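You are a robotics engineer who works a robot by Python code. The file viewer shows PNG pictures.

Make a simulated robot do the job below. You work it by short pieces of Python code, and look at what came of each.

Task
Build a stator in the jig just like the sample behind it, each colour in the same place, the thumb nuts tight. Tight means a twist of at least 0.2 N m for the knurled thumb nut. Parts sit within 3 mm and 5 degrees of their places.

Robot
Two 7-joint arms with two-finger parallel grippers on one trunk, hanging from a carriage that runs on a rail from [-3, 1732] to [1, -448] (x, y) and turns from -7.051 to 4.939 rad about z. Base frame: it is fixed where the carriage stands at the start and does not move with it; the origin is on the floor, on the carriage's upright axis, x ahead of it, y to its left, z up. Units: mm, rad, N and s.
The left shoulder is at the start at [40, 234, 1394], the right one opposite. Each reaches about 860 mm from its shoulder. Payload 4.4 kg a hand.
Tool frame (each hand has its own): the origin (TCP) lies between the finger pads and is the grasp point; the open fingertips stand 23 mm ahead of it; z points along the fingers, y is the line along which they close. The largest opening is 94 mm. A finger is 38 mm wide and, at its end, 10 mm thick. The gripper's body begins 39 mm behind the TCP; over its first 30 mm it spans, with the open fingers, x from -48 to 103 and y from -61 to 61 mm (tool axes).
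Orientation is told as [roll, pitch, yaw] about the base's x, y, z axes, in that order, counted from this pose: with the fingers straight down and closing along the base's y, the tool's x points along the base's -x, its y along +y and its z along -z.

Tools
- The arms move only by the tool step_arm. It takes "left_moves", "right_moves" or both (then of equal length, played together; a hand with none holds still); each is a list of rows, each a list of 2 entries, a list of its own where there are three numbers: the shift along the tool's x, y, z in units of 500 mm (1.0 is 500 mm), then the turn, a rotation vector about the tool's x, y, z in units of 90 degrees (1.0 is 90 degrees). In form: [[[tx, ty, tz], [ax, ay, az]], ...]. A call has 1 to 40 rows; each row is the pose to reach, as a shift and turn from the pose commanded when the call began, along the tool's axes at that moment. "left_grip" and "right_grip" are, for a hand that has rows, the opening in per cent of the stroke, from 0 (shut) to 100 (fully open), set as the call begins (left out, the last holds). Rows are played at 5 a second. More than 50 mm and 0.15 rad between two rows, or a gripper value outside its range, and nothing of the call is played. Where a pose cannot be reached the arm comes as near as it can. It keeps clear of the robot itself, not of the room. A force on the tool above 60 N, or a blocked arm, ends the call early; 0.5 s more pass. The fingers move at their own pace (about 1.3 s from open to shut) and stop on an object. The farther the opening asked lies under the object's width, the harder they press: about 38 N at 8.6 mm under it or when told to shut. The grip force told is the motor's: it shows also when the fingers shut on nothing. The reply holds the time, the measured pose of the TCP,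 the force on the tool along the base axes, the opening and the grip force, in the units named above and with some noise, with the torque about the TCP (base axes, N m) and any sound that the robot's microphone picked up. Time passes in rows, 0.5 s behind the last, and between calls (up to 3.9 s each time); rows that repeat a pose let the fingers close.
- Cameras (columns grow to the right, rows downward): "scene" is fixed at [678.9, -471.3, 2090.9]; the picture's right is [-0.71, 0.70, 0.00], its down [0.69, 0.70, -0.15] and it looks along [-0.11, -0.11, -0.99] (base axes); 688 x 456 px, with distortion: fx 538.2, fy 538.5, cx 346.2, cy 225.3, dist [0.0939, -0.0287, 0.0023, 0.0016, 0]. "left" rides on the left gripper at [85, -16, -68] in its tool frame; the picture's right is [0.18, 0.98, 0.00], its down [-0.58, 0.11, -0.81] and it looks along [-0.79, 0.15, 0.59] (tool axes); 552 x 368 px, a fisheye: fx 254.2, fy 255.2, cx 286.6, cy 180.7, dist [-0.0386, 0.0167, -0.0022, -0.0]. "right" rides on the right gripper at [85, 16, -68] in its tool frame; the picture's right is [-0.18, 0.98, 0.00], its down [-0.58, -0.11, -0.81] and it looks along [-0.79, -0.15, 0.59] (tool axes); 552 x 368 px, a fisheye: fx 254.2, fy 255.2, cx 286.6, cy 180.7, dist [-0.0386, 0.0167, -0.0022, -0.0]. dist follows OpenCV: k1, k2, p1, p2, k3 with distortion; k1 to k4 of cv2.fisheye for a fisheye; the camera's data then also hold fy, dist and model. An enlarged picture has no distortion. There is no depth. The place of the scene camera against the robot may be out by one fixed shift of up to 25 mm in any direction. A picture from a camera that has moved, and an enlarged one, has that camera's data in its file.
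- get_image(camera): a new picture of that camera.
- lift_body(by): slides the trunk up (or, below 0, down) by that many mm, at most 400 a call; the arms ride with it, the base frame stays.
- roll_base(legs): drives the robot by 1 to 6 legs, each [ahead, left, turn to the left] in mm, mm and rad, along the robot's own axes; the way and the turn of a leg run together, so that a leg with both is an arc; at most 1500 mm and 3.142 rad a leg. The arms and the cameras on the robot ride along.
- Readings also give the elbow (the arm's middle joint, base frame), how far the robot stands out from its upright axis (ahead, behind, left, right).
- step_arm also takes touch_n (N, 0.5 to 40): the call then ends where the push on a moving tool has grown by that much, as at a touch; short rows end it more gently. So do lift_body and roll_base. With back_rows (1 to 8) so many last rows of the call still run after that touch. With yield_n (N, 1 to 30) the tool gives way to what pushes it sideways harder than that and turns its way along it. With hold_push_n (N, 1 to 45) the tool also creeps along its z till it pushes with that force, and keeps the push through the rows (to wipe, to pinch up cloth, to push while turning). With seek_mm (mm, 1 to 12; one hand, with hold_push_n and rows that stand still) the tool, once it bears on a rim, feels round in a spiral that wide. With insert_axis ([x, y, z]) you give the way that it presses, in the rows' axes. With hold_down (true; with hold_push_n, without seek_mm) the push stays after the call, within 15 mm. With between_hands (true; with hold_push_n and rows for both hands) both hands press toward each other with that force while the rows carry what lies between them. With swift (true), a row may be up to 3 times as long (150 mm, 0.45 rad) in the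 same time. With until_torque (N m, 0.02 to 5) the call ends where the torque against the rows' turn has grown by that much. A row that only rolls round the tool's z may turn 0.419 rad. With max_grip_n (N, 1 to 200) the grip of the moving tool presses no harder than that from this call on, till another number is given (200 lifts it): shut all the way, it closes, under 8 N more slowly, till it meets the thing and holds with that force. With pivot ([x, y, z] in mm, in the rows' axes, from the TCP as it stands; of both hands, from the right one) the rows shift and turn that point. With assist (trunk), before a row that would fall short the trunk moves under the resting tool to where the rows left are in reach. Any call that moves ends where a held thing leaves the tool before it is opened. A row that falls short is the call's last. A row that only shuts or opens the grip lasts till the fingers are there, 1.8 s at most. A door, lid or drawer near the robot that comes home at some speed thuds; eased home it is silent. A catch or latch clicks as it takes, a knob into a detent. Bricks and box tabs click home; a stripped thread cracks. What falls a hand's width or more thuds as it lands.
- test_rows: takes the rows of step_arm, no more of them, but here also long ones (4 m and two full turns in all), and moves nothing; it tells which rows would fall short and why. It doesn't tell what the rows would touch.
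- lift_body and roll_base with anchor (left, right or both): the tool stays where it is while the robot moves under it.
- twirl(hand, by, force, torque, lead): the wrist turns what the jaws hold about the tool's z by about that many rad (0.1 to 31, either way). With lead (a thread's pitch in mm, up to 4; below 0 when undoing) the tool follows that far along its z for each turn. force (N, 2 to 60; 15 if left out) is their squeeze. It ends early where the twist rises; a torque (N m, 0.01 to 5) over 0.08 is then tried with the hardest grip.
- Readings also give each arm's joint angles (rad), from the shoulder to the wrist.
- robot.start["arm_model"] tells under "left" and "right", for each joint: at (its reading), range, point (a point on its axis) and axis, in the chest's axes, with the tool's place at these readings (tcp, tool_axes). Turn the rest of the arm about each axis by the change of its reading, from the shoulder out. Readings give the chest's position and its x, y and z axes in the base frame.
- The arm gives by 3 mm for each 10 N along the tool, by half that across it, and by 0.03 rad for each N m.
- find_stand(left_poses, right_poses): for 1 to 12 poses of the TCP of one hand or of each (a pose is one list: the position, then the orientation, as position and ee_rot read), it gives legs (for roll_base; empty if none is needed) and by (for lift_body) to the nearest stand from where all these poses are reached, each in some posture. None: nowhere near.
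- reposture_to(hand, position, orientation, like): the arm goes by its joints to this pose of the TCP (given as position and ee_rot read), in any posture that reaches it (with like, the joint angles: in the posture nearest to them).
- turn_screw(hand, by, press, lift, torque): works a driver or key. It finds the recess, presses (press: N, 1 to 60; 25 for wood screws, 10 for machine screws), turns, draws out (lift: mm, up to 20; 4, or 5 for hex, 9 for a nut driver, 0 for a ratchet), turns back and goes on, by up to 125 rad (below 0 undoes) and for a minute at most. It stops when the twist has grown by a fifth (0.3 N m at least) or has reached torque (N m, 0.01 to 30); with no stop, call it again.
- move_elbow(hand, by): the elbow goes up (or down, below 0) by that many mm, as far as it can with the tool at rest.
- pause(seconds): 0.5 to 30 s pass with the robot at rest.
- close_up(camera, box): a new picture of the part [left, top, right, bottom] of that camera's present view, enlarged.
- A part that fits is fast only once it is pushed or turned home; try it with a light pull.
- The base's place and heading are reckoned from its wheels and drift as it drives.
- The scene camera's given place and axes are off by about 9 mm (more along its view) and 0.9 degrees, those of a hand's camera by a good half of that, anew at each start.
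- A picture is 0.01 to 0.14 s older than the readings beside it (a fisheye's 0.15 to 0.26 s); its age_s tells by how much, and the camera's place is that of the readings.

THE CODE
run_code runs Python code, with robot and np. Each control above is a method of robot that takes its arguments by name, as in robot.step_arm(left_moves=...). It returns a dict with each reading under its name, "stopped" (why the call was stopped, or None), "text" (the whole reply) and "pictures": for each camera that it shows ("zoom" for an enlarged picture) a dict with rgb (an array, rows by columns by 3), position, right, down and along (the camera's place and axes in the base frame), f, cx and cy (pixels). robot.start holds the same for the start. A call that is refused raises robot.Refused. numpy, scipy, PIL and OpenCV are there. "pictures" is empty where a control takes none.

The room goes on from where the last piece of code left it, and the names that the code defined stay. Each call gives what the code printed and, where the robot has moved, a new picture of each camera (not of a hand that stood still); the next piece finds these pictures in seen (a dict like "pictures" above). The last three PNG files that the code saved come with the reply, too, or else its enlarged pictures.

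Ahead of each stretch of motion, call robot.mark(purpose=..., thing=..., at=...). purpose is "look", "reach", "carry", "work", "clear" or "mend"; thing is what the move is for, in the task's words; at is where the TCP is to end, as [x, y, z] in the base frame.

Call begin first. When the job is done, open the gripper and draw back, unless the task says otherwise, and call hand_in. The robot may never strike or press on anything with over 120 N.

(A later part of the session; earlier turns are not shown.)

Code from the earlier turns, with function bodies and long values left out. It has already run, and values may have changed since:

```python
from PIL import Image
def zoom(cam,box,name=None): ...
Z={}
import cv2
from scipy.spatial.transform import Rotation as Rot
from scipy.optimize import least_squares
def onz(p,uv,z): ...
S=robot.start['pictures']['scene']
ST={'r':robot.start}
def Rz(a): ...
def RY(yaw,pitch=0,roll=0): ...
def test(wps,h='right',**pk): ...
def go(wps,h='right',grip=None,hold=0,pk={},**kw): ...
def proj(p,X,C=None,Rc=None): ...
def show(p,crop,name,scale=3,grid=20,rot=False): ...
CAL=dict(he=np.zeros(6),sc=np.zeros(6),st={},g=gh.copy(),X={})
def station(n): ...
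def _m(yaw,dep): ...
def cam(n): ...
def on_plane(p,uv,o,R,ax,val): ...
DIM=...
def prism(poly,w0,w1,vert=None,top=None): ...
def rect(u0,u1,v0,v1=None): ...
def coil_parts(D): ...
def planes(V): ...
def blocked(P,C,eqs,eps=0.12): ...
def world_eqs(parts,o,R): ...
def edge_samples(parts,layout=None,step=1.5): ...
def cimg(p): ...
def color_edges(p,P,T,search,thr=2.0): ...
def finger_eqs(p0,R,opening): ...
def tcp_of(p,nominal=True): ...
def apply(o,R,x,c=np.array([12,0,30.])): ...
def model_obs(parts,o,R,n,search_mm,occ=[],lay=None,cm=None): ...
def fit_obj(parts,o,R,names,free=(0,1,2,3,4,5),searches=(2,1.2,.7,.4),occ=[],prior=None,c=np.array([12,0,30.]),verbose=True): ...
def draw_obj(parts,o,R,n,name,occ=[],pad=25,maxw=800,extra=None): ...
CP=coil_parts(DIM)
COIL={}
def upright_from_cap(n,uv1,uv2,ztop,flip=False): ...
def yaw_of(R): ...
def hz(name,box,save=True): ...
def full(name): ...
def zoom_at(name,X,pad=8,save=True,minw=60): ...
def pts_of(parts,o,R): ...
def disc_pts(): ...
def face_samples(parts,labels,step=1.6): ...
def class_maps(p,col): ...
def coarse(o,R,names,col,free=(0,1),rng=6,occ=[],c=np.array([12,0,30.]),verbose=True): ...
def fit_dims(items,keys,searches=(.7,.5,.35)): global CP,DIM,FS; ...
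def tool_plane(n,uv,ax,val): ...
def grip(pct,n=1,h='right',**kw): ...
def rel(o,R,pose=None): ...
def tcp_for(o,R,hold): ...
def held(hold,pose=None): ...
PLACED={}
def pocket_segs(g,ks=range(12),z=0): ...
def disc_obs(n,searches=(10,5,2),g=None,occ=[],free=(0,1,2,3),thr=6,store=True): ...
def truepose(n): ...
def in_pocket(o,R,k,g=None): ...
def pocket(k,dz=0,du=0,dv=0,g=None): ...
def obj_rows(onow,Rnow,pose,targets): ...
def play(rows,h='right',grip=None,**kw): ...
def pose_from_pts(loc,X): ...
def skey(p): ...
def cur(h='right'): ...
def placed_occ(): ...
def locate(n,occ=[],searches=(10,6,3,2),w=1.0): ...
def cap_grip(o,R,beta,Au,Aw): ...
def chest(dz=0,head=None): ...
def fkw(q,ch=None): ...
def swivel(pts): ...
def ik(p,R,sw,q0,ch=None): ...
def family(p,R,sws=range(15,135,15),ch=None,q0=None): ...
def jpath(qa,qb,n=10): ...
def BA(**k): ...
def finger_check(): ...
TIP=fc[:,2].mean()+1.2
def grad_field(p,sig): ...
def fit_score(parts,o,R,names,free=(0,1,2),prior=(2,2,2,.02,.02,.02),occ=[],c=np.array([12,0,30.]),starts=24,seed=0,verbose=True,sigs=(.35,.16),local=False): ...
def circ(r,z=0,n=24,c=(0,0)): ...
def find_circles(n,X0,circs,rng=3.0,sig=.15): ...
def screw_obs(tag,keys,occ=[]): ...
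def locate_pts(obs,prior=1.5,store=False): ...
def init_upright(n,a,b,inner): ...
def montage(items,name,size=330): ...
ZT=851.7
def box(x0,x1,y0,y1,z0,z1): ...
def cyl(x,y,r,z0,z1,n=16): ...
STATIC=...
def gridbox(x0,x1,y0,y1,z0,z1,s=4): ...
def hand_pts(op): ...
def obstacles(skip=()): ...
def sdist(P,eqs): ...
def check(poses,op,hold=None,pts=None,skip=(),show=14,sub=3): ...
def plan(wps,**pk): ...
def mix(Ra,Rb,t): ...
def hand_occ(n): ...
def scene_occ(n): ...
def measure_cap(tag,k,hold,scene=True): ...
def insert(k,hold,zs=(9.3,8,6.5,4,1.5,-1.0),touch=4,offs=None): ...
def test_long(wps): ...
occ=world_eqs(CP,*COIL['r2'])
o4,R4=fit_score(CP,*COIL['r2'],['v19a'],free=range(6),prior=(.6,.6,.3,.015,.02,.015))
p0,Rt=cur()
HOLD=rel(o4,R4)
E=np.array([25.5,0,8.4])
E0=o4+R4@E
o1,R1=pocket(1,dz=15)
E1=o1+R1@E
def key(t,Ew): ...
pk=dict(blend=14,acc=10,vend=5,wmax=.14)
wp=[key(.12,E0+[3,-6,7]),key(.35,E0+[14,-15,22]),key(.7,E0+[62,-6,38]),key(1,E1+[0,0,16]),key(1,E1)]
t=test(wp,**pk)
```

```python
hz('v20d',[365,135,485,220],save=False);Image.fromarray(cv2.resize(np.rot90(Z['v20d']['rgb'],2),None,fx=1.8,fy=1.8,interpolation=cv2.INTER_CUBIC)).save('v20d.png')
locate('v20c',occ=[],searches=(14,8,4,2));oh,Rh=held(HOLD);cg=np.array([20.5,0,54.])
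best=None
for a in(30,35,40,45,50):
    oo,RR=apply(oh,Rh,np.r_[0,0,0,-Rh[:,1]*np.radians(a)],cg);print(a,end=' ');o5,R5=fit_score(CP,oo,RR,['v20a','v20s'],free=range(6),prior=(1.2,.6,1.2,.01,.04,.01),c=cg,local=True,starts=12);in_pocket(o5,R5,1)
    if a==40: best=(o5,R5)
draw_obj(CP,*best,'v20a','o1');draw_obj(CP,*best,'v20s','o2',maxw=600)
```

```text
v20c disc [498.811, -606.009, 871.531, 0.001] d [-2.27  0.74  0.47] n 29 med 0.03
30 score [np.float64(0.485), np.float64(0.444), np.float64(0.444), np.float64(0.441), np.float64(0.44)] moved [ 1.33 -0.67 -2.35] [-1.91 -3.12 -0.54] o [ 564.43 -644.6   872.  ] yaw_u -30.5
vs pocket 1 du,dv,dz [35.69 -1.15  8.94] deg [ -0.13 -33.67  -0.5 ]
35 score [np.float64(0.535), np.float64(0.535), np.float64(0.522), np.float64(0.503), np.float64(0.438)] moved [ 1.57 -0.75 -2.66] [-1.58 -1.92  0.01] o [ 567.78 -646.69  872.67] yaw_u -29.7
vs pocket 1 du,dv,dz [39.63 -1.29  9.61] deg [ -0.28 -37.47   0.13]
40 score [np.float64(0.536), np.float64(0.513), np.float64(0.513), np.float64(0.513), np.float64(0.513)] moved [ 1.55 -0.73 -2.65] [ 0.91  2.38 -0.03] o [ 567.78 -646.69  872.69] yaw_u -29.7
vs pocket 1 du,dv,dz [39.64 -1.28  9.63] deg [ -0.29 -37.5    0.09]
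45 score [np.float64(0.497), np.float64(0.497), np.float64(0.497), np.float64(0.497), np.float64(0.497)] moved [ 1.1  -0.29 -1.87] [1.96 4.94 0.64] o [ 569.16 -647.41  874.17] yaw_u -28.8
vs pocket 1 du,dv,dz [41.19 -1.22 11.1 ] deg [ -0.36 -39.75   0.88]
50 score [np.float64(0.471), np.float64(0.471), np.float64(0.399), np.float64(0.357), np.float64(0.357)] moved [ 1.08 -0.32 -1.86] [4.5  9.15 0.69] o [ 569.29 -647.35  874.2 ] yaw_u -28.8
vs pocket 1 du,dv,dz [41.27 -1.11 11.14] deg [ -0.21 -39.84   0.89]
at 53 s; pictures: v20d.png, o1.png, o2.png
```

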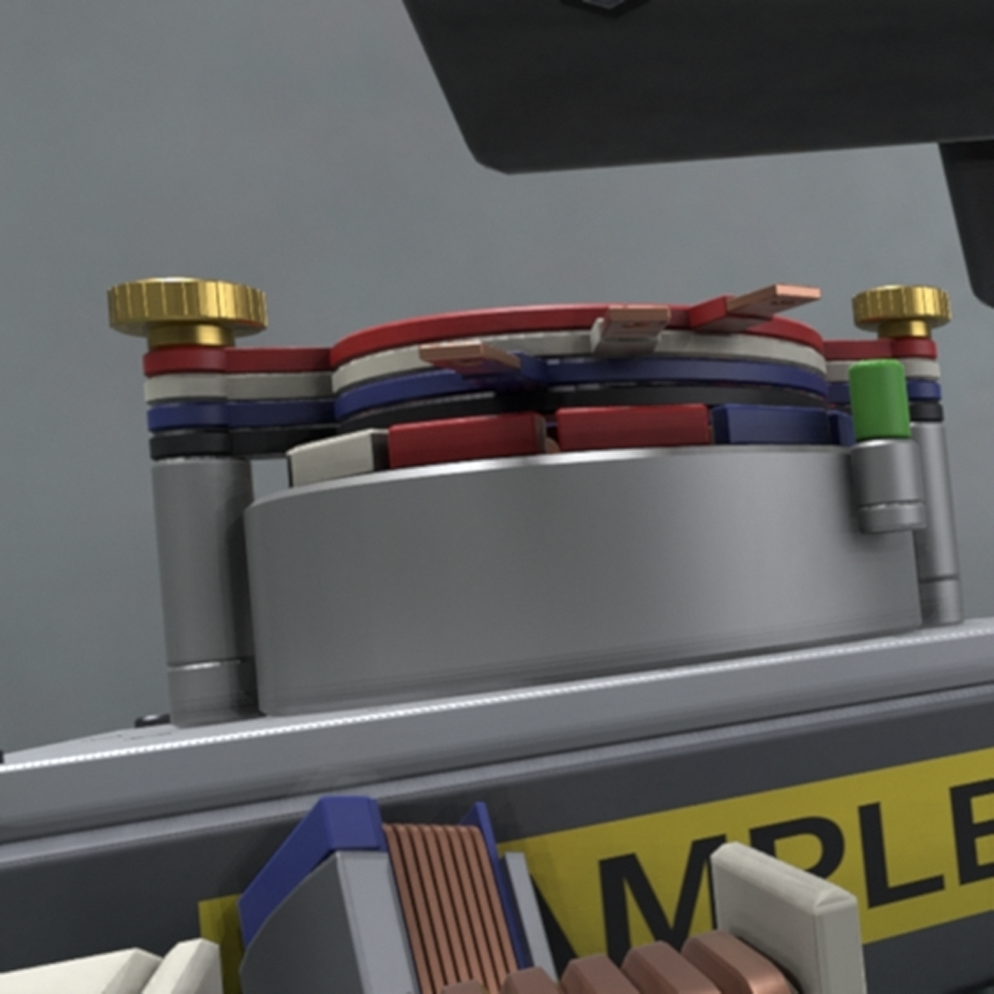

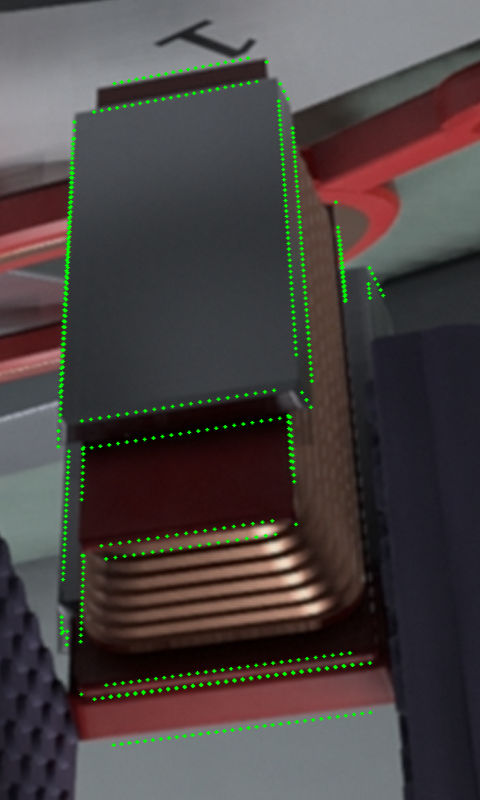

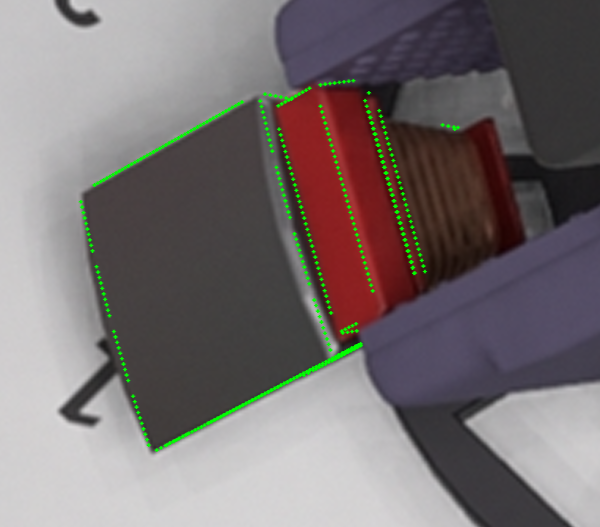

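```python
HOLD=rel(*best);p0,Rt=cur();print('A in coil',best[1].T@(p0+Rt@[-19,0,TIP]-best[0]),'B',best[1].T@(p0+Rt@[19,0,TIP]-best[0]))
pA,RA=tcp_for(*pocket(1,dz=12.5),HOLD);print(pA,yaw_of(RA))
wp=[((p0+pA)/2+[0,0,14],mix(Rt,RA,.45)),(pA+[0,0,6],mix(Rt,RA,.95)),(pA,RA)];pk=dict(blend=10,acc=9,vend=4,wmax=.13)
check(plan(wp,**pk),28,HOLD);t=test(wp,**pk)
if 'short' not in t['text']:
    go(wp,pk=pk,hold=2)
    oh,Rh=held(HOLD);zoom_at('v21a',np.vstack([pts_of(CP,oh,Rh),pts_of(CP,*pocket(1))]),pad=10,save=False);hz('v21c',[170,0,400,110],save=False)
    u=proj(cam(S),oh+Rh@[15,0,40])[0];Z['v21s']=zoom('scene',[u[0]-57,u[1]-38,u[0]+57,u[1]+38],'v21s');scene_occ('v21s')
    locate('v21c',occ=world_eqs(CP,oh,Rh),searches=(14,8,4,2));oh,Rh=held(HOLD);in_pocket(oh,Rh,1)
    o5,R5=fit_score(CP,oh,Rh,['v21a'],free=range(6),prior=(1,.5,1,.01,.05,.01),c=cg,local=True);in_pocket(o5,R5,1);draw_obj(CP,o5,R5,'v21a','o1',pad=60)
```

```text
A in coil [25.96 -0.44 54.82] B [-12.01  -0.18  53.27]
[ 539.2  -629.17  950.52] [  0.23  -2.32 -30.35]
clear: {'load/disc': '4.5@12.0', 'load/plate': '9.6@0.0'} of 12
12 rows: every row is in reach
t 56.3 stop: None | pos [539.3, -628.9, 952.3] rot [0.006, -0.039, -0.526] F [0.2, 0.1, -0.9] T [0.02, 0.01, 0.0] open 27.6 gf 38.4 
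  q [1.136, 1.51, -1.662, 2.1, 1.22, -1.143, 1.805] elbow [415.6, -895.7, 1256.3] chest [0.1, -443.9, 1284.7]
   ["right joints allow a turn about the tool's z of: [1.047, -4.712]"]
v21c disc [499.707, -607.732, 871.655, 0.001] d [-1.37 -0.98  0.59] n 89 med 0.01
vs pocket 1 du,dv,dz [-0.53  0.34 13.38] deg [0.04 0.1  0.21]
score [np.float64(0.604), np.float64(0.604), np.float64(0.604), np.float64(0.604), np.float64(0.603)] moved [ 0.77 -0.78 -1.27] [ 0.42  0.84 -0.57] o [ 533.9  -625.42  875.52] yaw_u -30.3
vs pocket 1 du,dv,dz [-0.34  0.21 12.46] deg [-0.01  1.04 -0.37]
at 56 s; pictures: scene, right, v21s.png, o1.png
```

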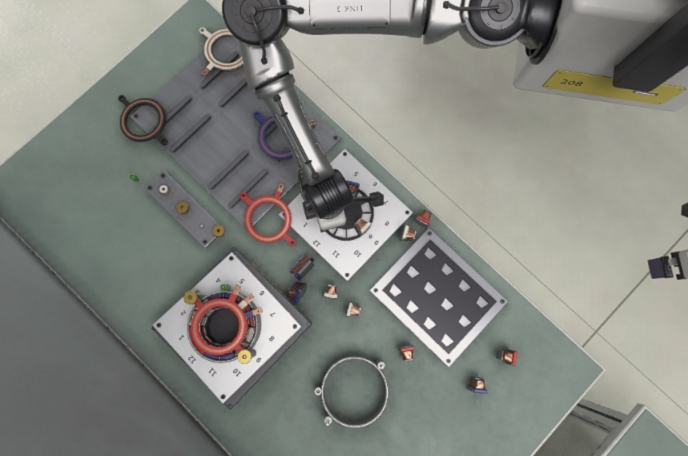

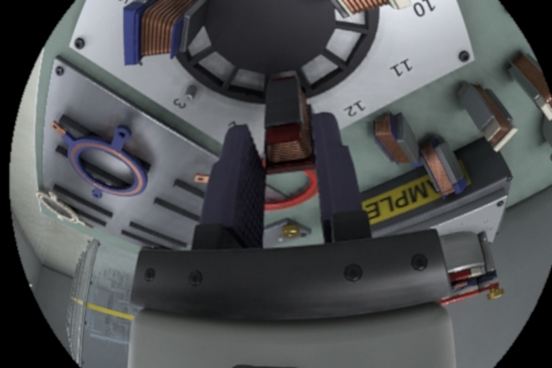

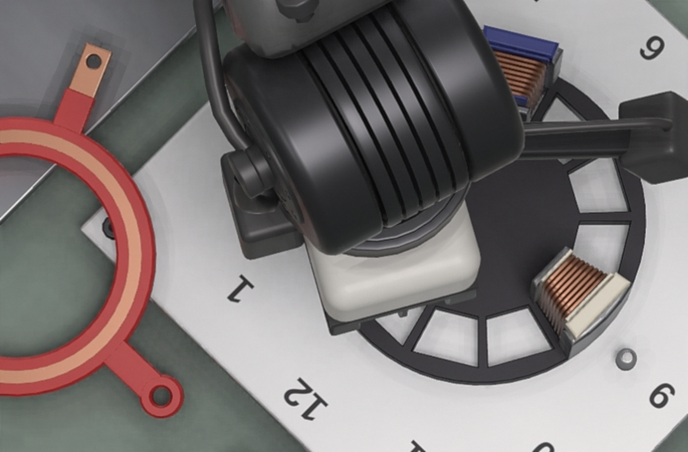

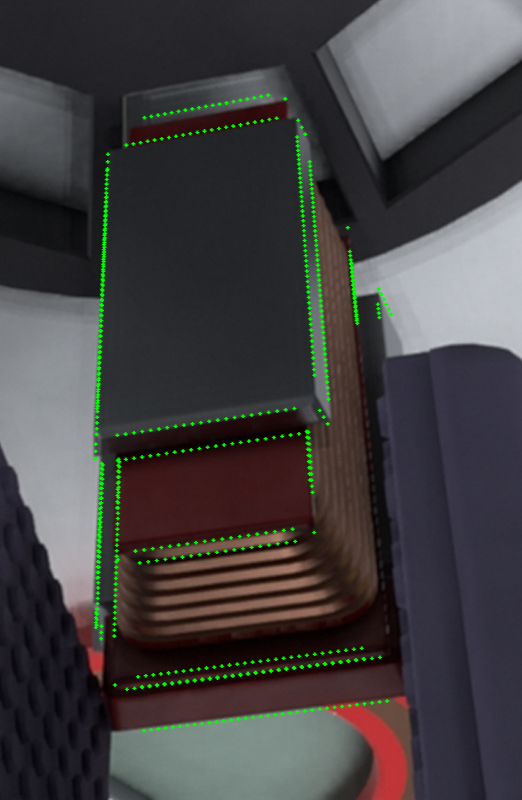

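```python
def warp_to(src,dst):
    a,b=Z[src],Z[dst];s=b['f']/a['f'];M=np.array([[s,0,b['cx']-s*a['cx']],[0,s,b['cy']-s*a['cy']]]);return cv2.warpAffine(a['rgb'],M,b['rgb'].shape[1::-1],flags=cv2.INTER_CUBIC)
hz('v21d',[250,65,330,180],save=False)
br=lambda im:(np.clip(im/255*1.8,0,1)**.7*255).astype(np.uint8)
A_=br(warp_to('v20a','v21d'));B_=br(Z['v21d']['rgb'])
im=np.hstack([A_[:,130:440],B_[:,130:440]]);im=cv2.resize(im,None,fx=2,fy=2,interpolation=cv2.INTER_CUBIC)
for y in range(0,552,50): cv2.line(im,(0,2*y),(im.shape[1],2*y),(255,255,0),1);cv2.putText(im,str(y),(3,2*y+12),0,.4,(255,255,0),1)
Image.fromarray(im).save('o1.png')
```

```text
at 56 s; pictures: o1.png
```

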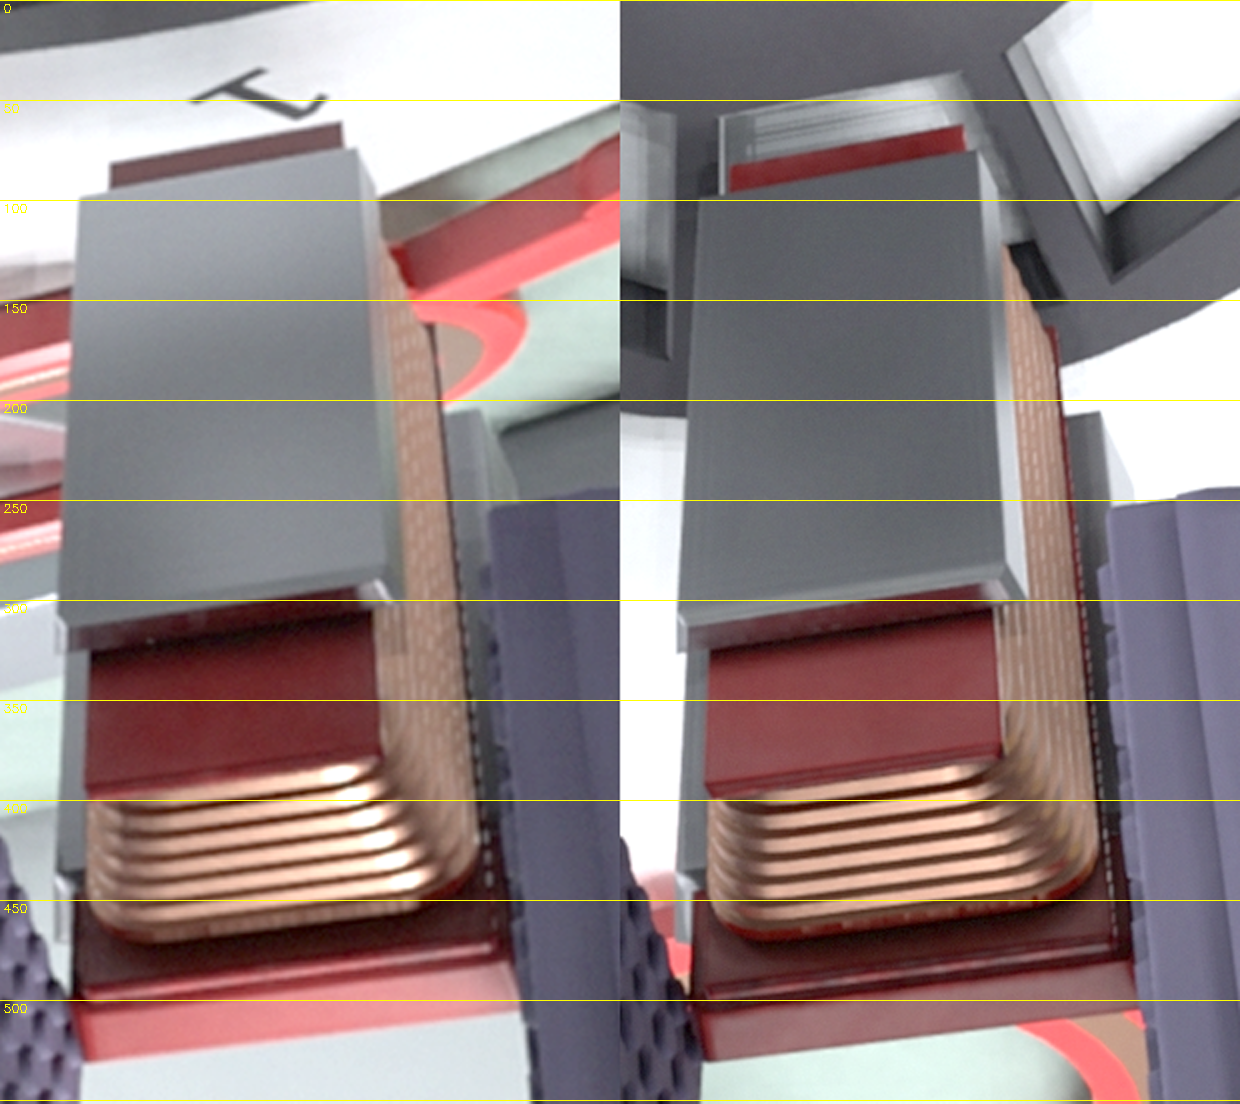

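```python
op,Rp=pocket(1)
for uv,v in(((185.5,82.5),-7.9),((301.5,62.5),7.9)):
    for dz in(13.4,12.5): print(dz,Rp.T@(onz(cam('v21d'),uv,op[2]+dz)-op))
for uv in((130+(721-620)/2,57.5),(130+(958-620)/2,36.5)): print('pocket corner',Rp.T@(onz(cam('v21d'),uv,op[2]+8)-op))
for uv in((130+(706-620)/2,397),(130+(1001-620)/2,374)): print('flange top',Rp.T@(onz(cam('v21d'),uv,op[2]+13.4+57.5)-op))
```

```text
13.4 [-0.04 -7.51 13.4 ]
12.5 [ 0.52 -7.67 12.5 ]
13.4 [ 0.19  8.29 13.4 ]
12.5 [ 0.75  8.24 12.5 ]
pocket corner [-0.49 -8.22  8.  ]
pocket corner [-0.28  8.23  8.  ]
flange top [-0.61 -7.44 70.9 ]
flange top [-0.86  8.28 70.9 ]
at 56 s; pictures: none, as the robot has not moved
```

```python
om=op+Rp@[0.15,0.33,13.2];Rm=Rp@Rot.from_rotvec([0,np.radians(-.5),np.radians(.1)]).as_matrix();HOLD=rel(om,Rm)
insert(1,HOLD,zs=(11,9.3,8,6.5,4,1.5,-0.3,-1.5),touch=5)
oh,Rh=held(HOLD);zoom_at('v22a',np.vstack([pts_of(CP,oh,Rh),pts_of(CP,*pocket(1))]),pad=10);hz('v22c',[170,0,400,120],save=False)
locate('v22c',occ=world_eqs(CP,oh,Rh),searches=(14,8,4,2));oh,Rh=held(HOLD);in_pocket(oh,Rh,1)
```

```text
t 58.6 stop: stopped in row 8 (right hand): the force on the tool changed by as much as was asked; the commanded pose now lies on the row's line, as far along as the tool got | pos [539.0, -628.9, 939.7] rot [0.007, -0.029, -0.534] F [-0.5, 0.4, -3.1] T [0.04, 0.01, -0.01] open 27.6 gf 37.8 
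  q [1.114, 1.497, -1.669, 2.079, 1.213, -1.11, 1.812] elbow [420.1, -889.9, 1257.9] chest [0.1, -443.9, 1284.7]
   ["right joints allow a turn about the tool's z of: [1.047, -4.712]", "stopped in row 8 (right hand): the force on the tool changed by as much as was asked; the commanded pose now lies on the row's line, as far along as the tool got"]
v22c disc [501.48, -606.423, 871.187, 0.001] d [0.4  0.33 0.12] n 79 med 0.01
vs pocket 1 du,dv,dz [-0.29  0.14  1.32] deg [ 0.04 -0.2  -0.45]
at 59 s; pictures: scene, right, v22a.png
```

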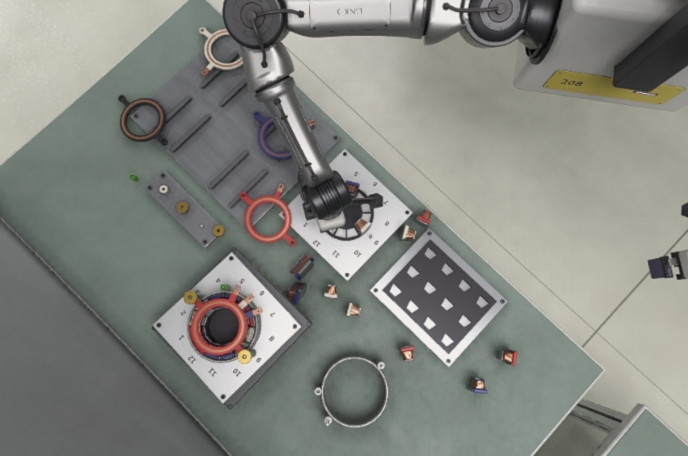

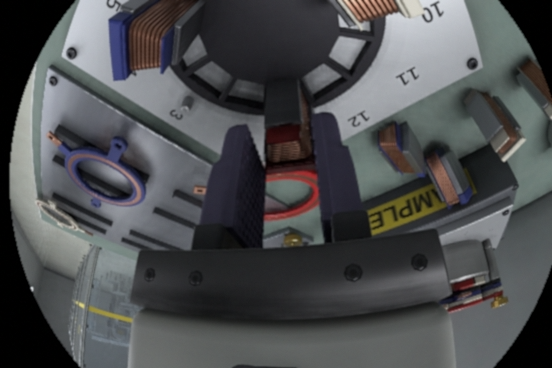

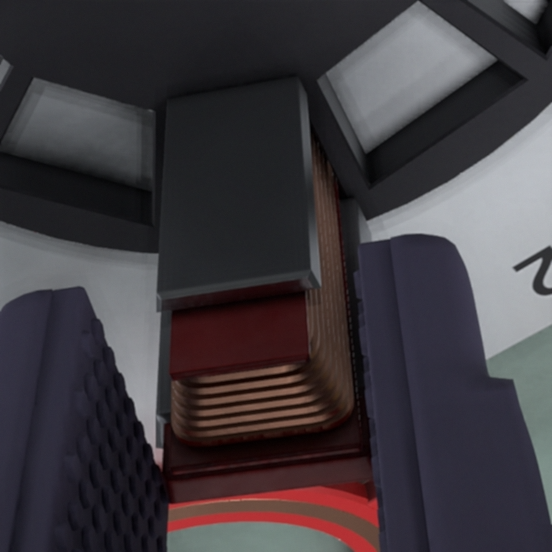

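```python
robot.mark(purpose='clear',thing='red coil in pocket 1',at=(cur()[0]+[0,0,40]).tolist())
grip(50);PLACED[1]='r'
hz('v23c',[170,0,400,120],save=False);locate('v23c')
o_,R_=pocket(1);zoom_at('v23a',pts_of(CP,o_,R_),pad=10,save=False);in_pocket(*fit_score(CP,o_,R_,['v23a'],free=range(6),prior=(.4,.4,.5,.01,.01,.01)),1)
hz('v23d',[365,105,485,215]);hz('v10x',[60,0,135,70],save=False) if False else None
show(Z['a2'],(70,30,260,345),'c1',scale=3);show(Z['v4f'],(100,60,530,500),'c2',scale=2)
```

```text
t 59.4 stop: None | pos [539.0, -628.8, 939.7] rot [0.007, -0.029, -0.534] F [-0.1, 0.6, 0.9] T [0.01, -0.01, 0.0] open 47.0 gf 0.1 
  q [1.114, 1.497, -1.669, 2.079, 1.213, -1.11, 1.812] elbow [420.1, -889.9, 1257.9] chest [0.2, -443.9, 1284.8]
   ["right joints allow a turn about the tool's z of: [1.047, -4.712]"]
v23c disc [501.275, -606.435, 871.134, 0.001] d [0.2  0.31 0.07] n 83 med 0.01
score [np.float64(0.551), np.float64(0.551), np.float64(0.551), np.float64(0.551), np.float64(0.551)] moved [-0.16 -0.01  0.46] [-0.14 -0.12 -0.62] o [ 534.06 -625.75  863.49] yaw_u -30.6
vs pocket 1 du,dv,dz [-0.04  0.01  0.42] deg [-0.06 -0.18 -0.62]
at 59 s; pictures: scene, right, v23d.png, c1.png, c2.png
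```

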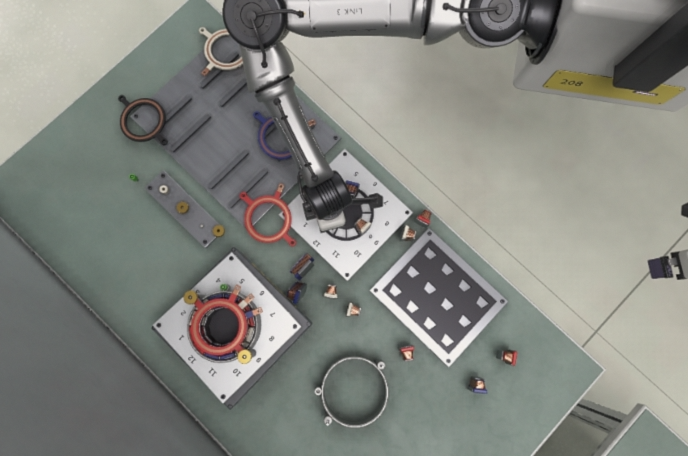

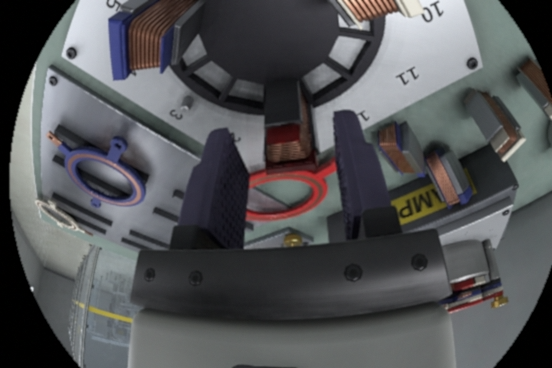

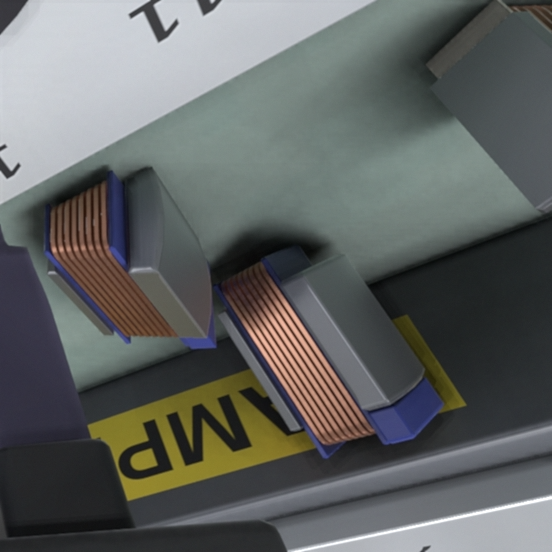

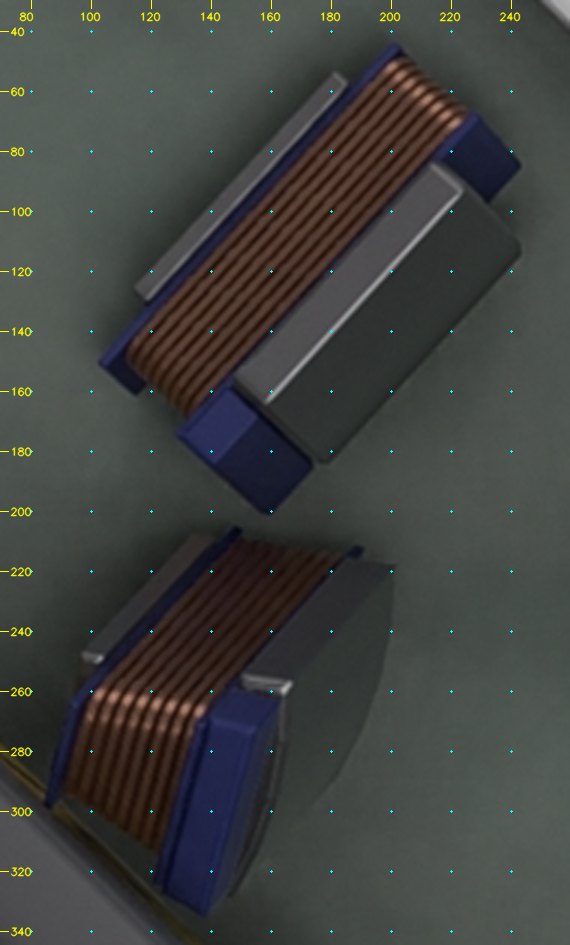

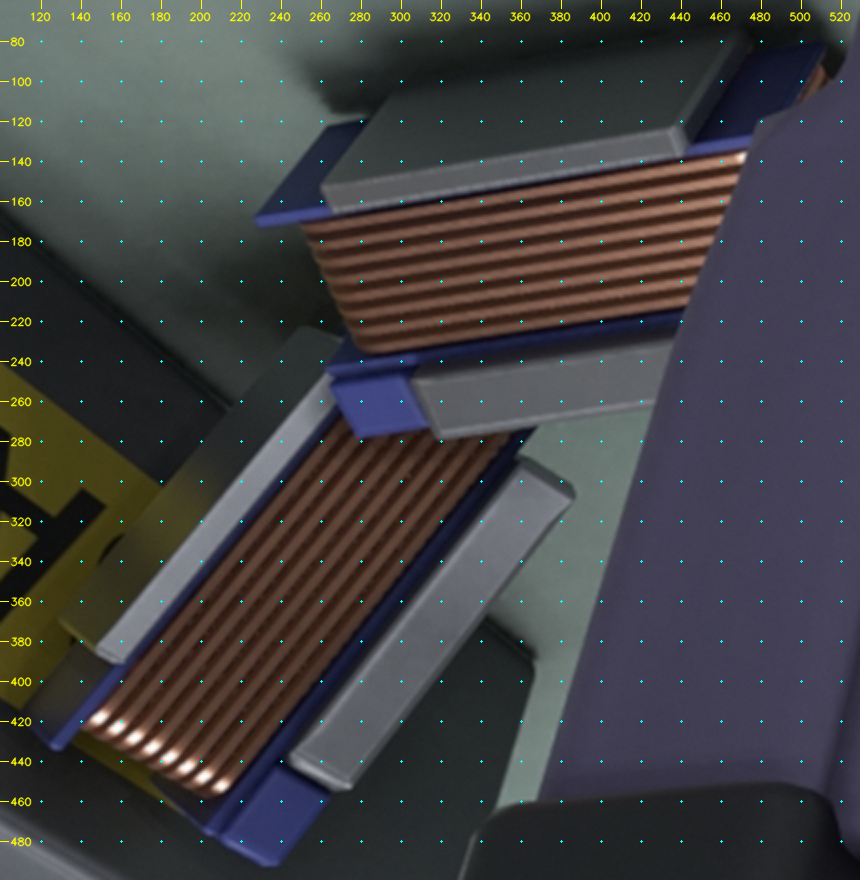

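```python
def pnp(obs,o,R):
    def res(x):
        oo,RR=apply(o,R,x);return np.concatenate([proj(cam(n),oo+RR@np.array(l,float))[0]-uv for n,l,uv in obs])
    s=least_squares(res,np.zeros(6),x_scale=[1,1,1,.03,.03,.03],loss='soft_l1',f_scale=2);print('pnp res',s.fun.round(1));return apply(o,R,s.x)
o_,R_=pnp([('a2',(0,7.9,57.5),(103,150)),('a2',(0,7.9,0),(201,45)),('a2',(24.45,13.9,57.5),(141,186)),('a2',(24.45,-13.9,57.5),(158,201)),('a2',(24.8,16.4,8.4),(224,93)),('a2',(24.8,16.4,47.3),(158,164)),('v4f',(0,7.9,57.5),(227,169)),('v4f',(0,-7.9,57.5),(263,122)),('v4f',(24.45,13.9,57.5),(279,278))],np.array([635,-600,862.]),np.array([[0,1,0],[0,0,1],[1,0,0.]]).T)
b6=fit_score(CP,o_,R_,['a2','v4f','v23d','v1b'],free=range(6),prior=(.7,.7,.7,.015,.015,.015));print(b6[1])
o_,R_=pnp([('a2',(0,7.9,57.5),(95,262)),('a2',(0,-7.9,57.5),(85,298)),('a2',(24.45,-13.9,57.5),(139,335)),('a2',(0,7.9,0),(148,205)),('a2',(17.7,12.2,0),(190,212)),('v4f',(0,7.9,57.5),(126,433)),('v4f',(24.45,13.9,57.5),(236,492)),('v4f',(24.8,16.4,8.4),(387,308))],np.array([700,-570,855.]),Rz(np.pi/2))
b7=fit_score(CP,o_,R_,['a2','v4f','v23d','v1b'],free=range(6),prior=(.7,.7,.7,.015,.015,.015),occ=world_eqs(CP,*b6));print(b7[1])
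COIL['b6']=b6;COIL['b7']=b7
for k in('b6','b7'): P=pts_of(CP,*COIL[k]);print(k,P.min(0),P.max(0))
montage([(CP,*COIL[k],n) for k in('b6','b7') for n in('a2','v4f','v23d','v1b')],'o1')
print('stand face x',[onz(cam('v23d'),uv,ZT) for uv in((90,388),(420,270),(545,218))], [tool for tool in []])
```

```text
pnp res [ 0.1  0.   0.6 -1.5  0.5 -0.3  1.6  0.7  1.6 -0.7  0.2  1.5 -0.9 -0.2 -0.2  0.6 -0.7 -1. ]
score [np.float64(0.517), np.float64(0.517), np.float64(0.517), np.float64(0.517), np.float64(0.517)] moved [-0.11 -0.4   0.07] [ 0.16 -0.84 -0.08] o [ 628.61 -604.53  860.41] yaw_u 91.9
[[-0.03 -0.    1.  ]
 [ 0.97 -0.25  0.03]
 [ 0.25  0.97  0.01]]
pnp res [-0.9  1.1 -0.5 -0.1 -0.5 -0.2 -0.  -0.   0.9  0.1 -1.4 -0.2  1.   1.9  1.2 -1.8]
score [np.float64(0.553), np.float64(0.553), np.float64(0.553), np.float64(0.553), np.float64(0.553)] moved [-0.29 -0.46  0.46] [0.23 0.22 0.19] o [ 695.12 -574.52  854.76] yaw_u 112.2
[[-0.38 -0.77  0.52]
 [ 0.92 -0.38  0.09]
 [ 0.13  0.51  0.85]]
b6 [ 628.01 -609.35  850.93] [ 686.12 -574.95  883.06]
b7 [ 677.56 -579.84  850.56] [ 730.97 -540.99  913.88]
stand face x [array([ 733.66, -630.5 ,  851.7 ]), array([ 736.25, -527.36,  851.7 ]), array([ 733.06, -497.79,  851.7 ])] []
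at 59 s; pictures: o1.png
```

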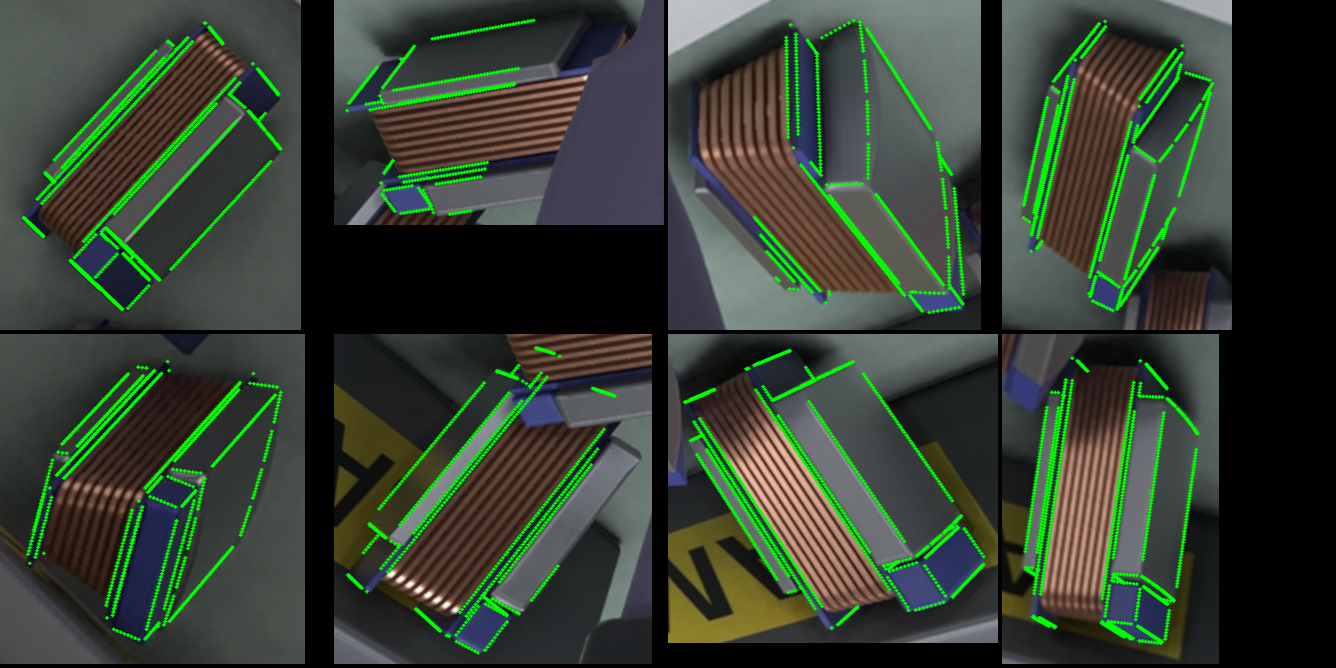

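```python
STATIC['stand']=box(731,971,-727,-486,850,910)
def rad_grip(o,R,beta,v,w,corner='A',uc=12.2,flip=False):
    """radial pinch; hand leans toward +v by beta; the named pad corner (A: -v side, B: +v side, M: middle) lies at (v,w)"""
    b=np.radians(beta);z=np.array([0,-np.sin(b),-np.cos(b)]);t=np.array([0,np.cos(b),-np.sin(b)]);x=-t if flip else t
    Rl=np.array([x,np.cross(z,x),z]).T;s={'A':-19,'B':19,'M':0}[corner]
    pl=np.array([uc,v,w])-t*s-x*1.0-z*TIP;return o+R@pl,R@Rl
pg,Rg=rad_grip(*COIL['b7'],36,-3,41,'A',uc=11.5);print(pg,yaw_of(Rg))
pre=pg-Rg[:,2]*45+[0,0,5]
p0,Rt=cur()
wp=[(p0+[0,0,30],Rt),((p0+pre)/2+[0,0,35],mix(Rt,Rg,.6)),(pre,Rg)];pk=dict(blend=16,acc=12,vend=5)
check(plan(wp,**pk),43);check([(pre,Rg),(pg,Rg)],42,sub=10);check([(pg,Rg)]*2,28.5,skip=['b7'])
H_=rel(*COIL['b7'],(pg,Rg));pA,RA=tcp_for(*pocket(4),H_);print(pA,yaw_of(RA));check([(pA,RA)]*2,36)
test_long(wp+[(pg,Rg),(pg+[-10,0,50],Rg),(np.r_[560,-680,980],mix(Rg,RA,.6)),(pA+[0,0,50],RA),(pA,RA)])
```

```text
[ 696.96 -568.67  908.67] [ 7.29 -4.98 21.58]
clear: {'finger/P1': '7.1@0.0'} of 13
clear: {'finger/stand': '4.7@1.0', 'finger/b6': '5.2@1.0', 'finger/b7': '6.4@0.6', 'body/sample': '9.6@1.0'} of 1
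clear: {'finger/b6': '4.4@0.0', 'finger/stand': '7.3@0.0', 'body/sample': '9.6@0.0'} of 1
[ 496.98 -661.64  910.41] [  0.   -36.   150.04]
clear: {'finger/P1': '4.7@0.0', 'finger/P5': '6.4@0.0', 'body/P1': '7.0@0.0', 'finger/pin3': '8.2@0.0', 'finger/disc': '10.7@0.0'} of 1
right hand would fall short: row 7, 8 (row 7: joint 5, 7 at its end (1 is at the shoulder); short by 10.0 mm and 0.698 rad; another posture of the arm reaches the last pose; with assist the robot looks for a place from which the rows are in reach)
at 59 s; pictures: scene
```

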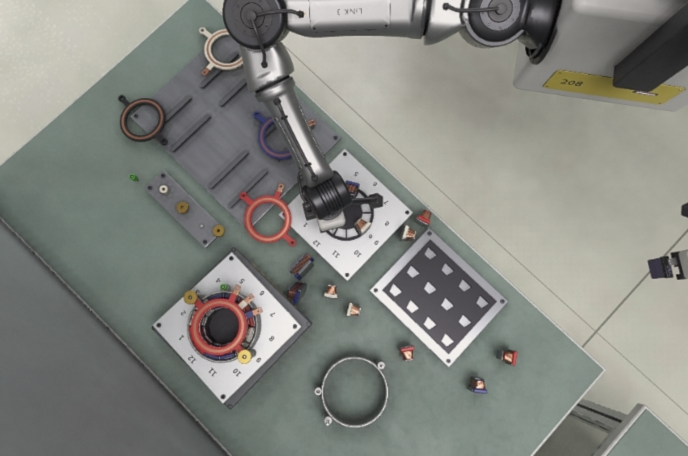

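```python
q=np.array(ST['r']['right_joint angles'])
for n,(p,R) in dict(g=(pg,Rg),mid=(np.r_[560,-680,980],mix(Rg,RA,.6)),end=(pA,RA)).items():
    print(n,yaw_of(R));family(p,R,sws=range(-60,-135,-20),q0=q)
for mid in[(np.r_[600,-640,990],RY(np.radians(90),0.0,0.0)),(np.r_[600,-640,990],RY(np.radians(90),0.3,0.0)),(np.r_[560,-640,990],RY(np.radians(110),0.1,0.0))]:
    for m2 in[(pA+[0,0,50],RA),(pA+[0,0,60],RY(np.radians(150),0))]:
        test_long(wp+[(pg,Rg),(pg+[-10,0,50],Rg),mid,m2,(pA+[0,0,30],RA),(pA,RA)])
```

```text
g [ 7.29 -4.98 21.58]
  sw -60 [ 0.38  0.89 -0.32  1.44  1.03 -1.5   0.31] ok elbow [ 425. -782. 1070.]
  sw -80 [ 0.58  1.07 -0.76  1.44  1.26 -1.28  0.41] ok elbow [ 451. -805. 1132.]
  sw -100 [ 1.02  1.17 -1.44  1.44  1.49 -1.04  0.47] ok elbow [ 478. -804. 1198.]
  sw -120 [ 1.54  1.12 -2.18  1.44  1.74 -0.8   0.45] ok elbow [ 503. -779. 1260.]
mid [ 13.26 -26.    94.08]
  sw -60 [ 2.77  2.29 -2.57  1.87  1.48 -1.7  -1.08] NO 0.095 elbow [ 283. -890. 1058.]
  sw -80 [ 2.42  1.99 -2.57  1.89  1.69 -1.32 -1.06] NO 0.109 elbow [ 306. -942. 1166.]
  sw -100 [ 2.2   1.74 -2.57  1.81  1.91 -1.18 -1.13] NO 0.009 elbow [ 357. -934. 1235.]
  sw -120 [ 0.16  1.69 -0.77  1.81  2.17 -0.93 -1.28] ok elbow [ 393. -913. 1311.]
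end [  0.   -36.   150.04]
  sw -60 [-0.27  0.82  0.28  1.79  1.44 -1.91 -1.92] ok elbow [ 293. -867. 1037.]
  sw -80 [-0.36  1.07  0.11  1.79  1.64 -1.62 -1.91] ok elbow [ 326. -905. 1108.]
  sw -100 [-0.34  1.32 -0.15  1.79  1.84 -1.34 -1.96] ok elbow [ 368. -914. 1184.]
  sw -120 [ 1.18  1.5  -1.9   1.79  2.08 -1.07 -2.08] ok elbow [ 415. -894. 1255.]
right hand would fall short: row 7, 8, 9 (row 7: joint 3, 7 at its end (1 is at the shoulder); short by 31.0 mm and 1.449 rad; another posture of the arm reaches the last pose; with assist the robot looks for a place from which the rows are in reach)
right hand would fall short: row 7, 8, 9 (row 7: joint 6, 7 at its end (1 is at the shoulder); short by 29.0 mm and 1.414 rad; another posture of the arm reaches the last pose; with assist the robot looks for a place from which the rows are in reach)
right hand would fall short: row 7, 8, 9 (row 7: joint 3, 7 at its end (1 is at the shoulder); short by 30.0 mm and 1.361 rad; another posture of the arm reaches the last pose; with assist the robot looks for a place from which the rows are in reach)
right hand would fall short: row 7, 8, 9 (row 7: joint 6, 7 at its end (1 is at the shoulder); short by 30.0 mm and 1.449 rad; another posture of the arm reaches the last pose; with assist the robot looks for a place from which the rows are in reach)
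right hand would fall short: row 7, 8, 9 (row 7: joint 3, 7 at its end (1 is at the shoulder); short by 20.0 mm and 1.466 rad; another posture of the arm reaches the last pose; with assist the robot looks for a place from which the rows are in reach)
right hand would fall short: row 7, 8, 9 (row 7: joint 6, 7 at its end (1 is at the shoulder); short by 18.0 mm and 1.466 rad; another posture of the arm reaches the last pose; with assist the robot looks for a place from which the rows are in reach)
at 59 s; pictures: scene
```

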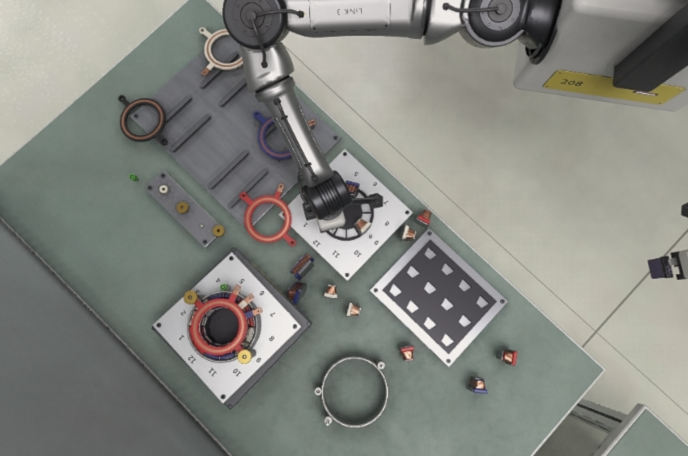

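```python
def rows_from(poses,p0,Rc):
    out=[];prev=np.zeros(3)
    for p,R in poses:
        rv=Rot.from_matrix(Rc.T@R).as_rotvec();a=np.linalg.norm(rv)
        if a>1e-6:
            alt=rv*(1-2*np.pi/a)
            if np.linalg.norm(alt-prev)<np.linalg.norm(rv-prev): rv=alt
        prev=rv;out.append([list(map(float,Rc.T@(p-p0)/500)),list(map(float,rv/(np.pi/2)))])
    return out
ok=test_long(wp+[(pg,Rg),(pg+[-10,0,50],Rg),(np.r_[560,-680,980],mix(Rg,RA,.6)),(pA+[0,0,50],RA),(pA,RA)])
if ok:
    robot.mark(purpose='reach',thing='blue coil leaning on the stand',at=pre.tolist())
    go(wp,pk=pk,grip=45,hold=2);print(cur()[0]-pre)
    zoom_at('v24a',pts_of(CP,*COIL['b7']),pad=20,save=False)
    o_,R_=fit_score(CP,*COIL['b7'],['v24a'],free=(0,1,2),prior=(2,2,1.5),occ=world_eqs(CP,*COIL['b6']));draw_obj(CP,o_,R_,'v24a','o1')
    zoom_at('v24b',pts_of(CP,*COIL['b6']),pad=20,save=False)
    o6,R6=fit_score(CP,*COIL['b6'],['v24b'],free=(0,1,2),prior=(2,2,1.5));draw_obj(CP,o6,R6,'v24b','o2')
```

```text
every row is in reach
t 62.5 stop: None | pos [696.4, -573.8, 956.4] rot [0.128, -0.084, 0.381] F [-0.2, -0.2, 0.0] T [0.02, -0.01, 0.0] open 42.1 gf 0.1 
  q [1.206, 1.239, -1.564, 1.522, 1.543, -1.093, 0.485] elbow [476.3, -817.8, 1231.0] chest [0.2, -443.9, 1284.6]
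   ["right joints allow a turn about the tool's z of: [2.443, -3.491]"]
[ 0.81  1.29 -0.73]
score [np.float64(0.561), np.float64(0.561), np.float64(0.558), np.float64(0.557), np.float64(0.557)] moved [ 1.61  1.11 -0.65] [0. 0. 0.] o [ 696.73 -573.41  854.11] yaw_u 112.2
score [np.float64(0.607), np.float64(0.607), np.float64(0.607), np.float64(0.607), np.float64(0.607)] moved [0.   0.54 0.21] [0. 0. 0.] o [ 628.61 -603.99  860.63] yaw_u 91.9
at 63 s; pictures: scene, right, o1.png, o2.png
```

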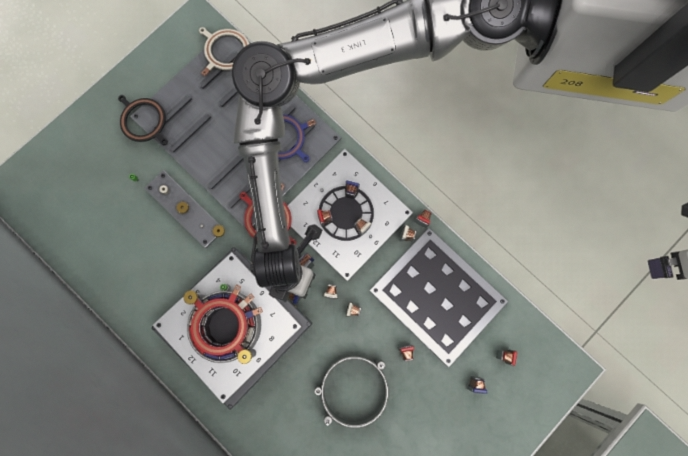

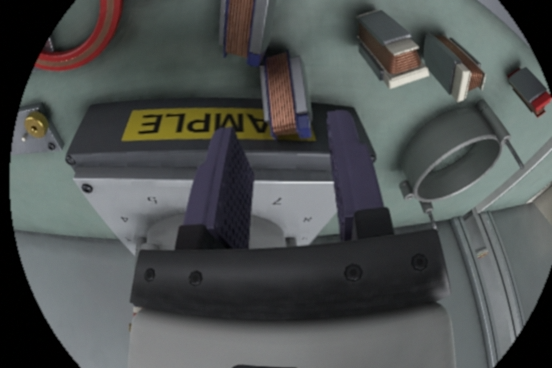

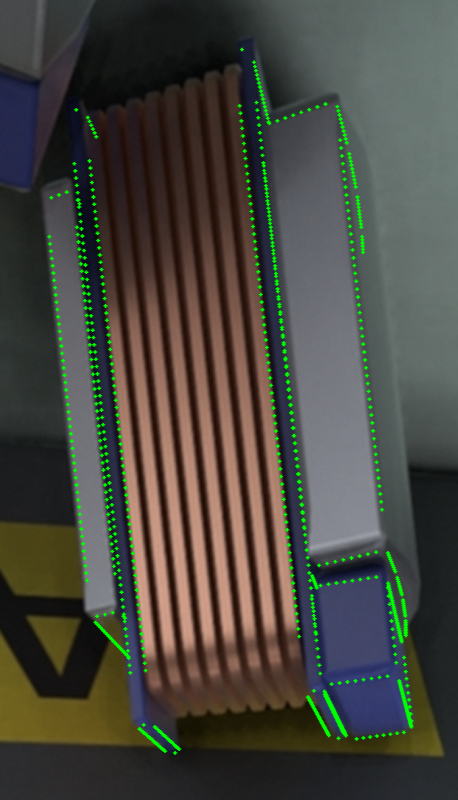

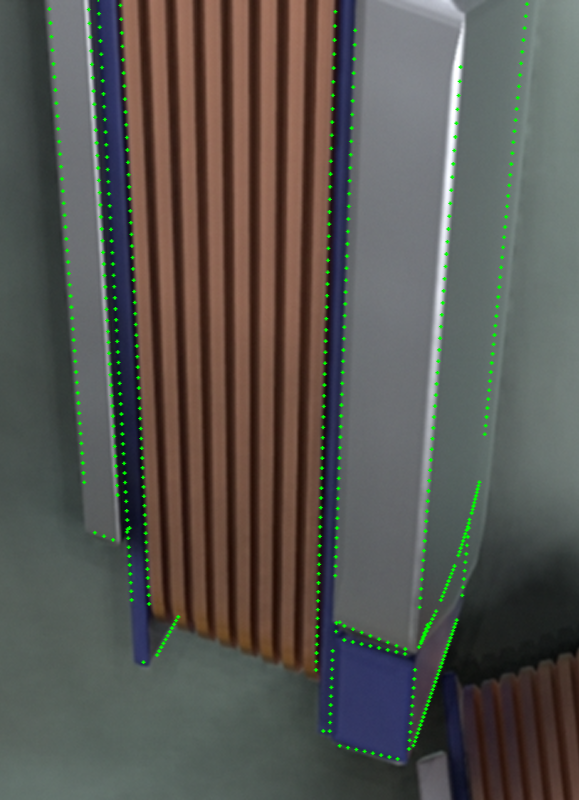

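```python
DIM['uyc']=25.9;CP=coil_parts(DIM);FS=face_samples(CP,[1,1,1,0,0,2])
CAL['st'][station('v24a')]=np.r_[-(o6-COIL['b6'][0]),0,0,0]
COIL['b7']=fit_score(CP,*COIL['b7'],['a2','v4f','v23d','v24a'],free=range(6),prior=(.7,.7,.7,.015,.015,.015),occ=world_eqs(CP,*b6))
pg,Rg=rad_grip(*COIL['b7'],36,-2.5,41,'A',uc=11.5)
robot.mark(purpose='reach',thing='blue coil leaning on the stand',at=pg.tolist())
go([(pg,Rg)],pk=dict(acc=9,vend=4))
grip(0)
zoom_at('v25a',pts_of(CP,*COIL['b7']),pad=20,save=False)
o4,R4=fit_score(CP,*COIL['b7'],['v25a'],free=range(6),prior=(1.5,1.5,1.5,.015,.015,.015),occ=world_eqs(CP,*b6));draw_obj(CP,o4,R4,'v25a','o1')
HOLD=rel(o4,R4);print(HOLD[0],HOLD[1].round(3).tolist(),rel(*COIL['b7'],(pg,Rg))[0])
```

```text
score [np.float64(0.55), np.float64(0.55), np.float64(0.55), np.float64(0.55), np.float64(0.55)] moved [-0.03  0.03  0.04] [0.12 0.17 0.07] o [ 695.03 -574.45  854.8 ] yaw_u 112.3
t 63.8 stop: None | pos [695.7, -568.1, 908.1] rot [0.128, -0.082, 0.381] F [-0.2, 0.1, 0.5] T [0.01, -0.03, 0.0] open 42.1 gf 0.2 
  q [1.124, 1.178, -1.574, 1.442, 1.529, -1.005, 0.469] elbow [482.3, -802.5, 1207.1] chest [0.2, -443.8, 1284.6]
   ["right joints allow a turn about the tool's z of: [2.443, -3.491]"]
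t 65.0 stop: None | pos [695.8, -568.1, 908.3] rot [0.128, -0.081, 0.378] F [0.2, 0.7, -0.6] T [-0.01, 0.0, -0.05] open 29.2 gf 37.8 
  q [1.124, 1.178, -1.574, 1.442, 1.531, -1.005, 0.469] elbow [482.3, -802.5, 1207.1] chest [0.2, -443.9, 1284.6]
   ["right joints allow a turn about the tool's z of: [2.443, -3.491]"]
score [np.float64(0.601), np.float64(0.601), np.float64(0.6), np.float64(0.6), np.float64(0.6)] moved [ 0.24 -0.18 -0.6 ] [ 0.16  0.36 -0.15] o [ 695.07 -574.52  854.23] yaw_u 112.1
[  6.25 -11.38  53.19] [[-0.005, 0.807, -0.59], [1.0, -0.001, -0.009], [-0.008, -0.59, -0.807]] [  8.12 -11.5   52.63]
at 65 s; pictures: scene, right, o1.png
```

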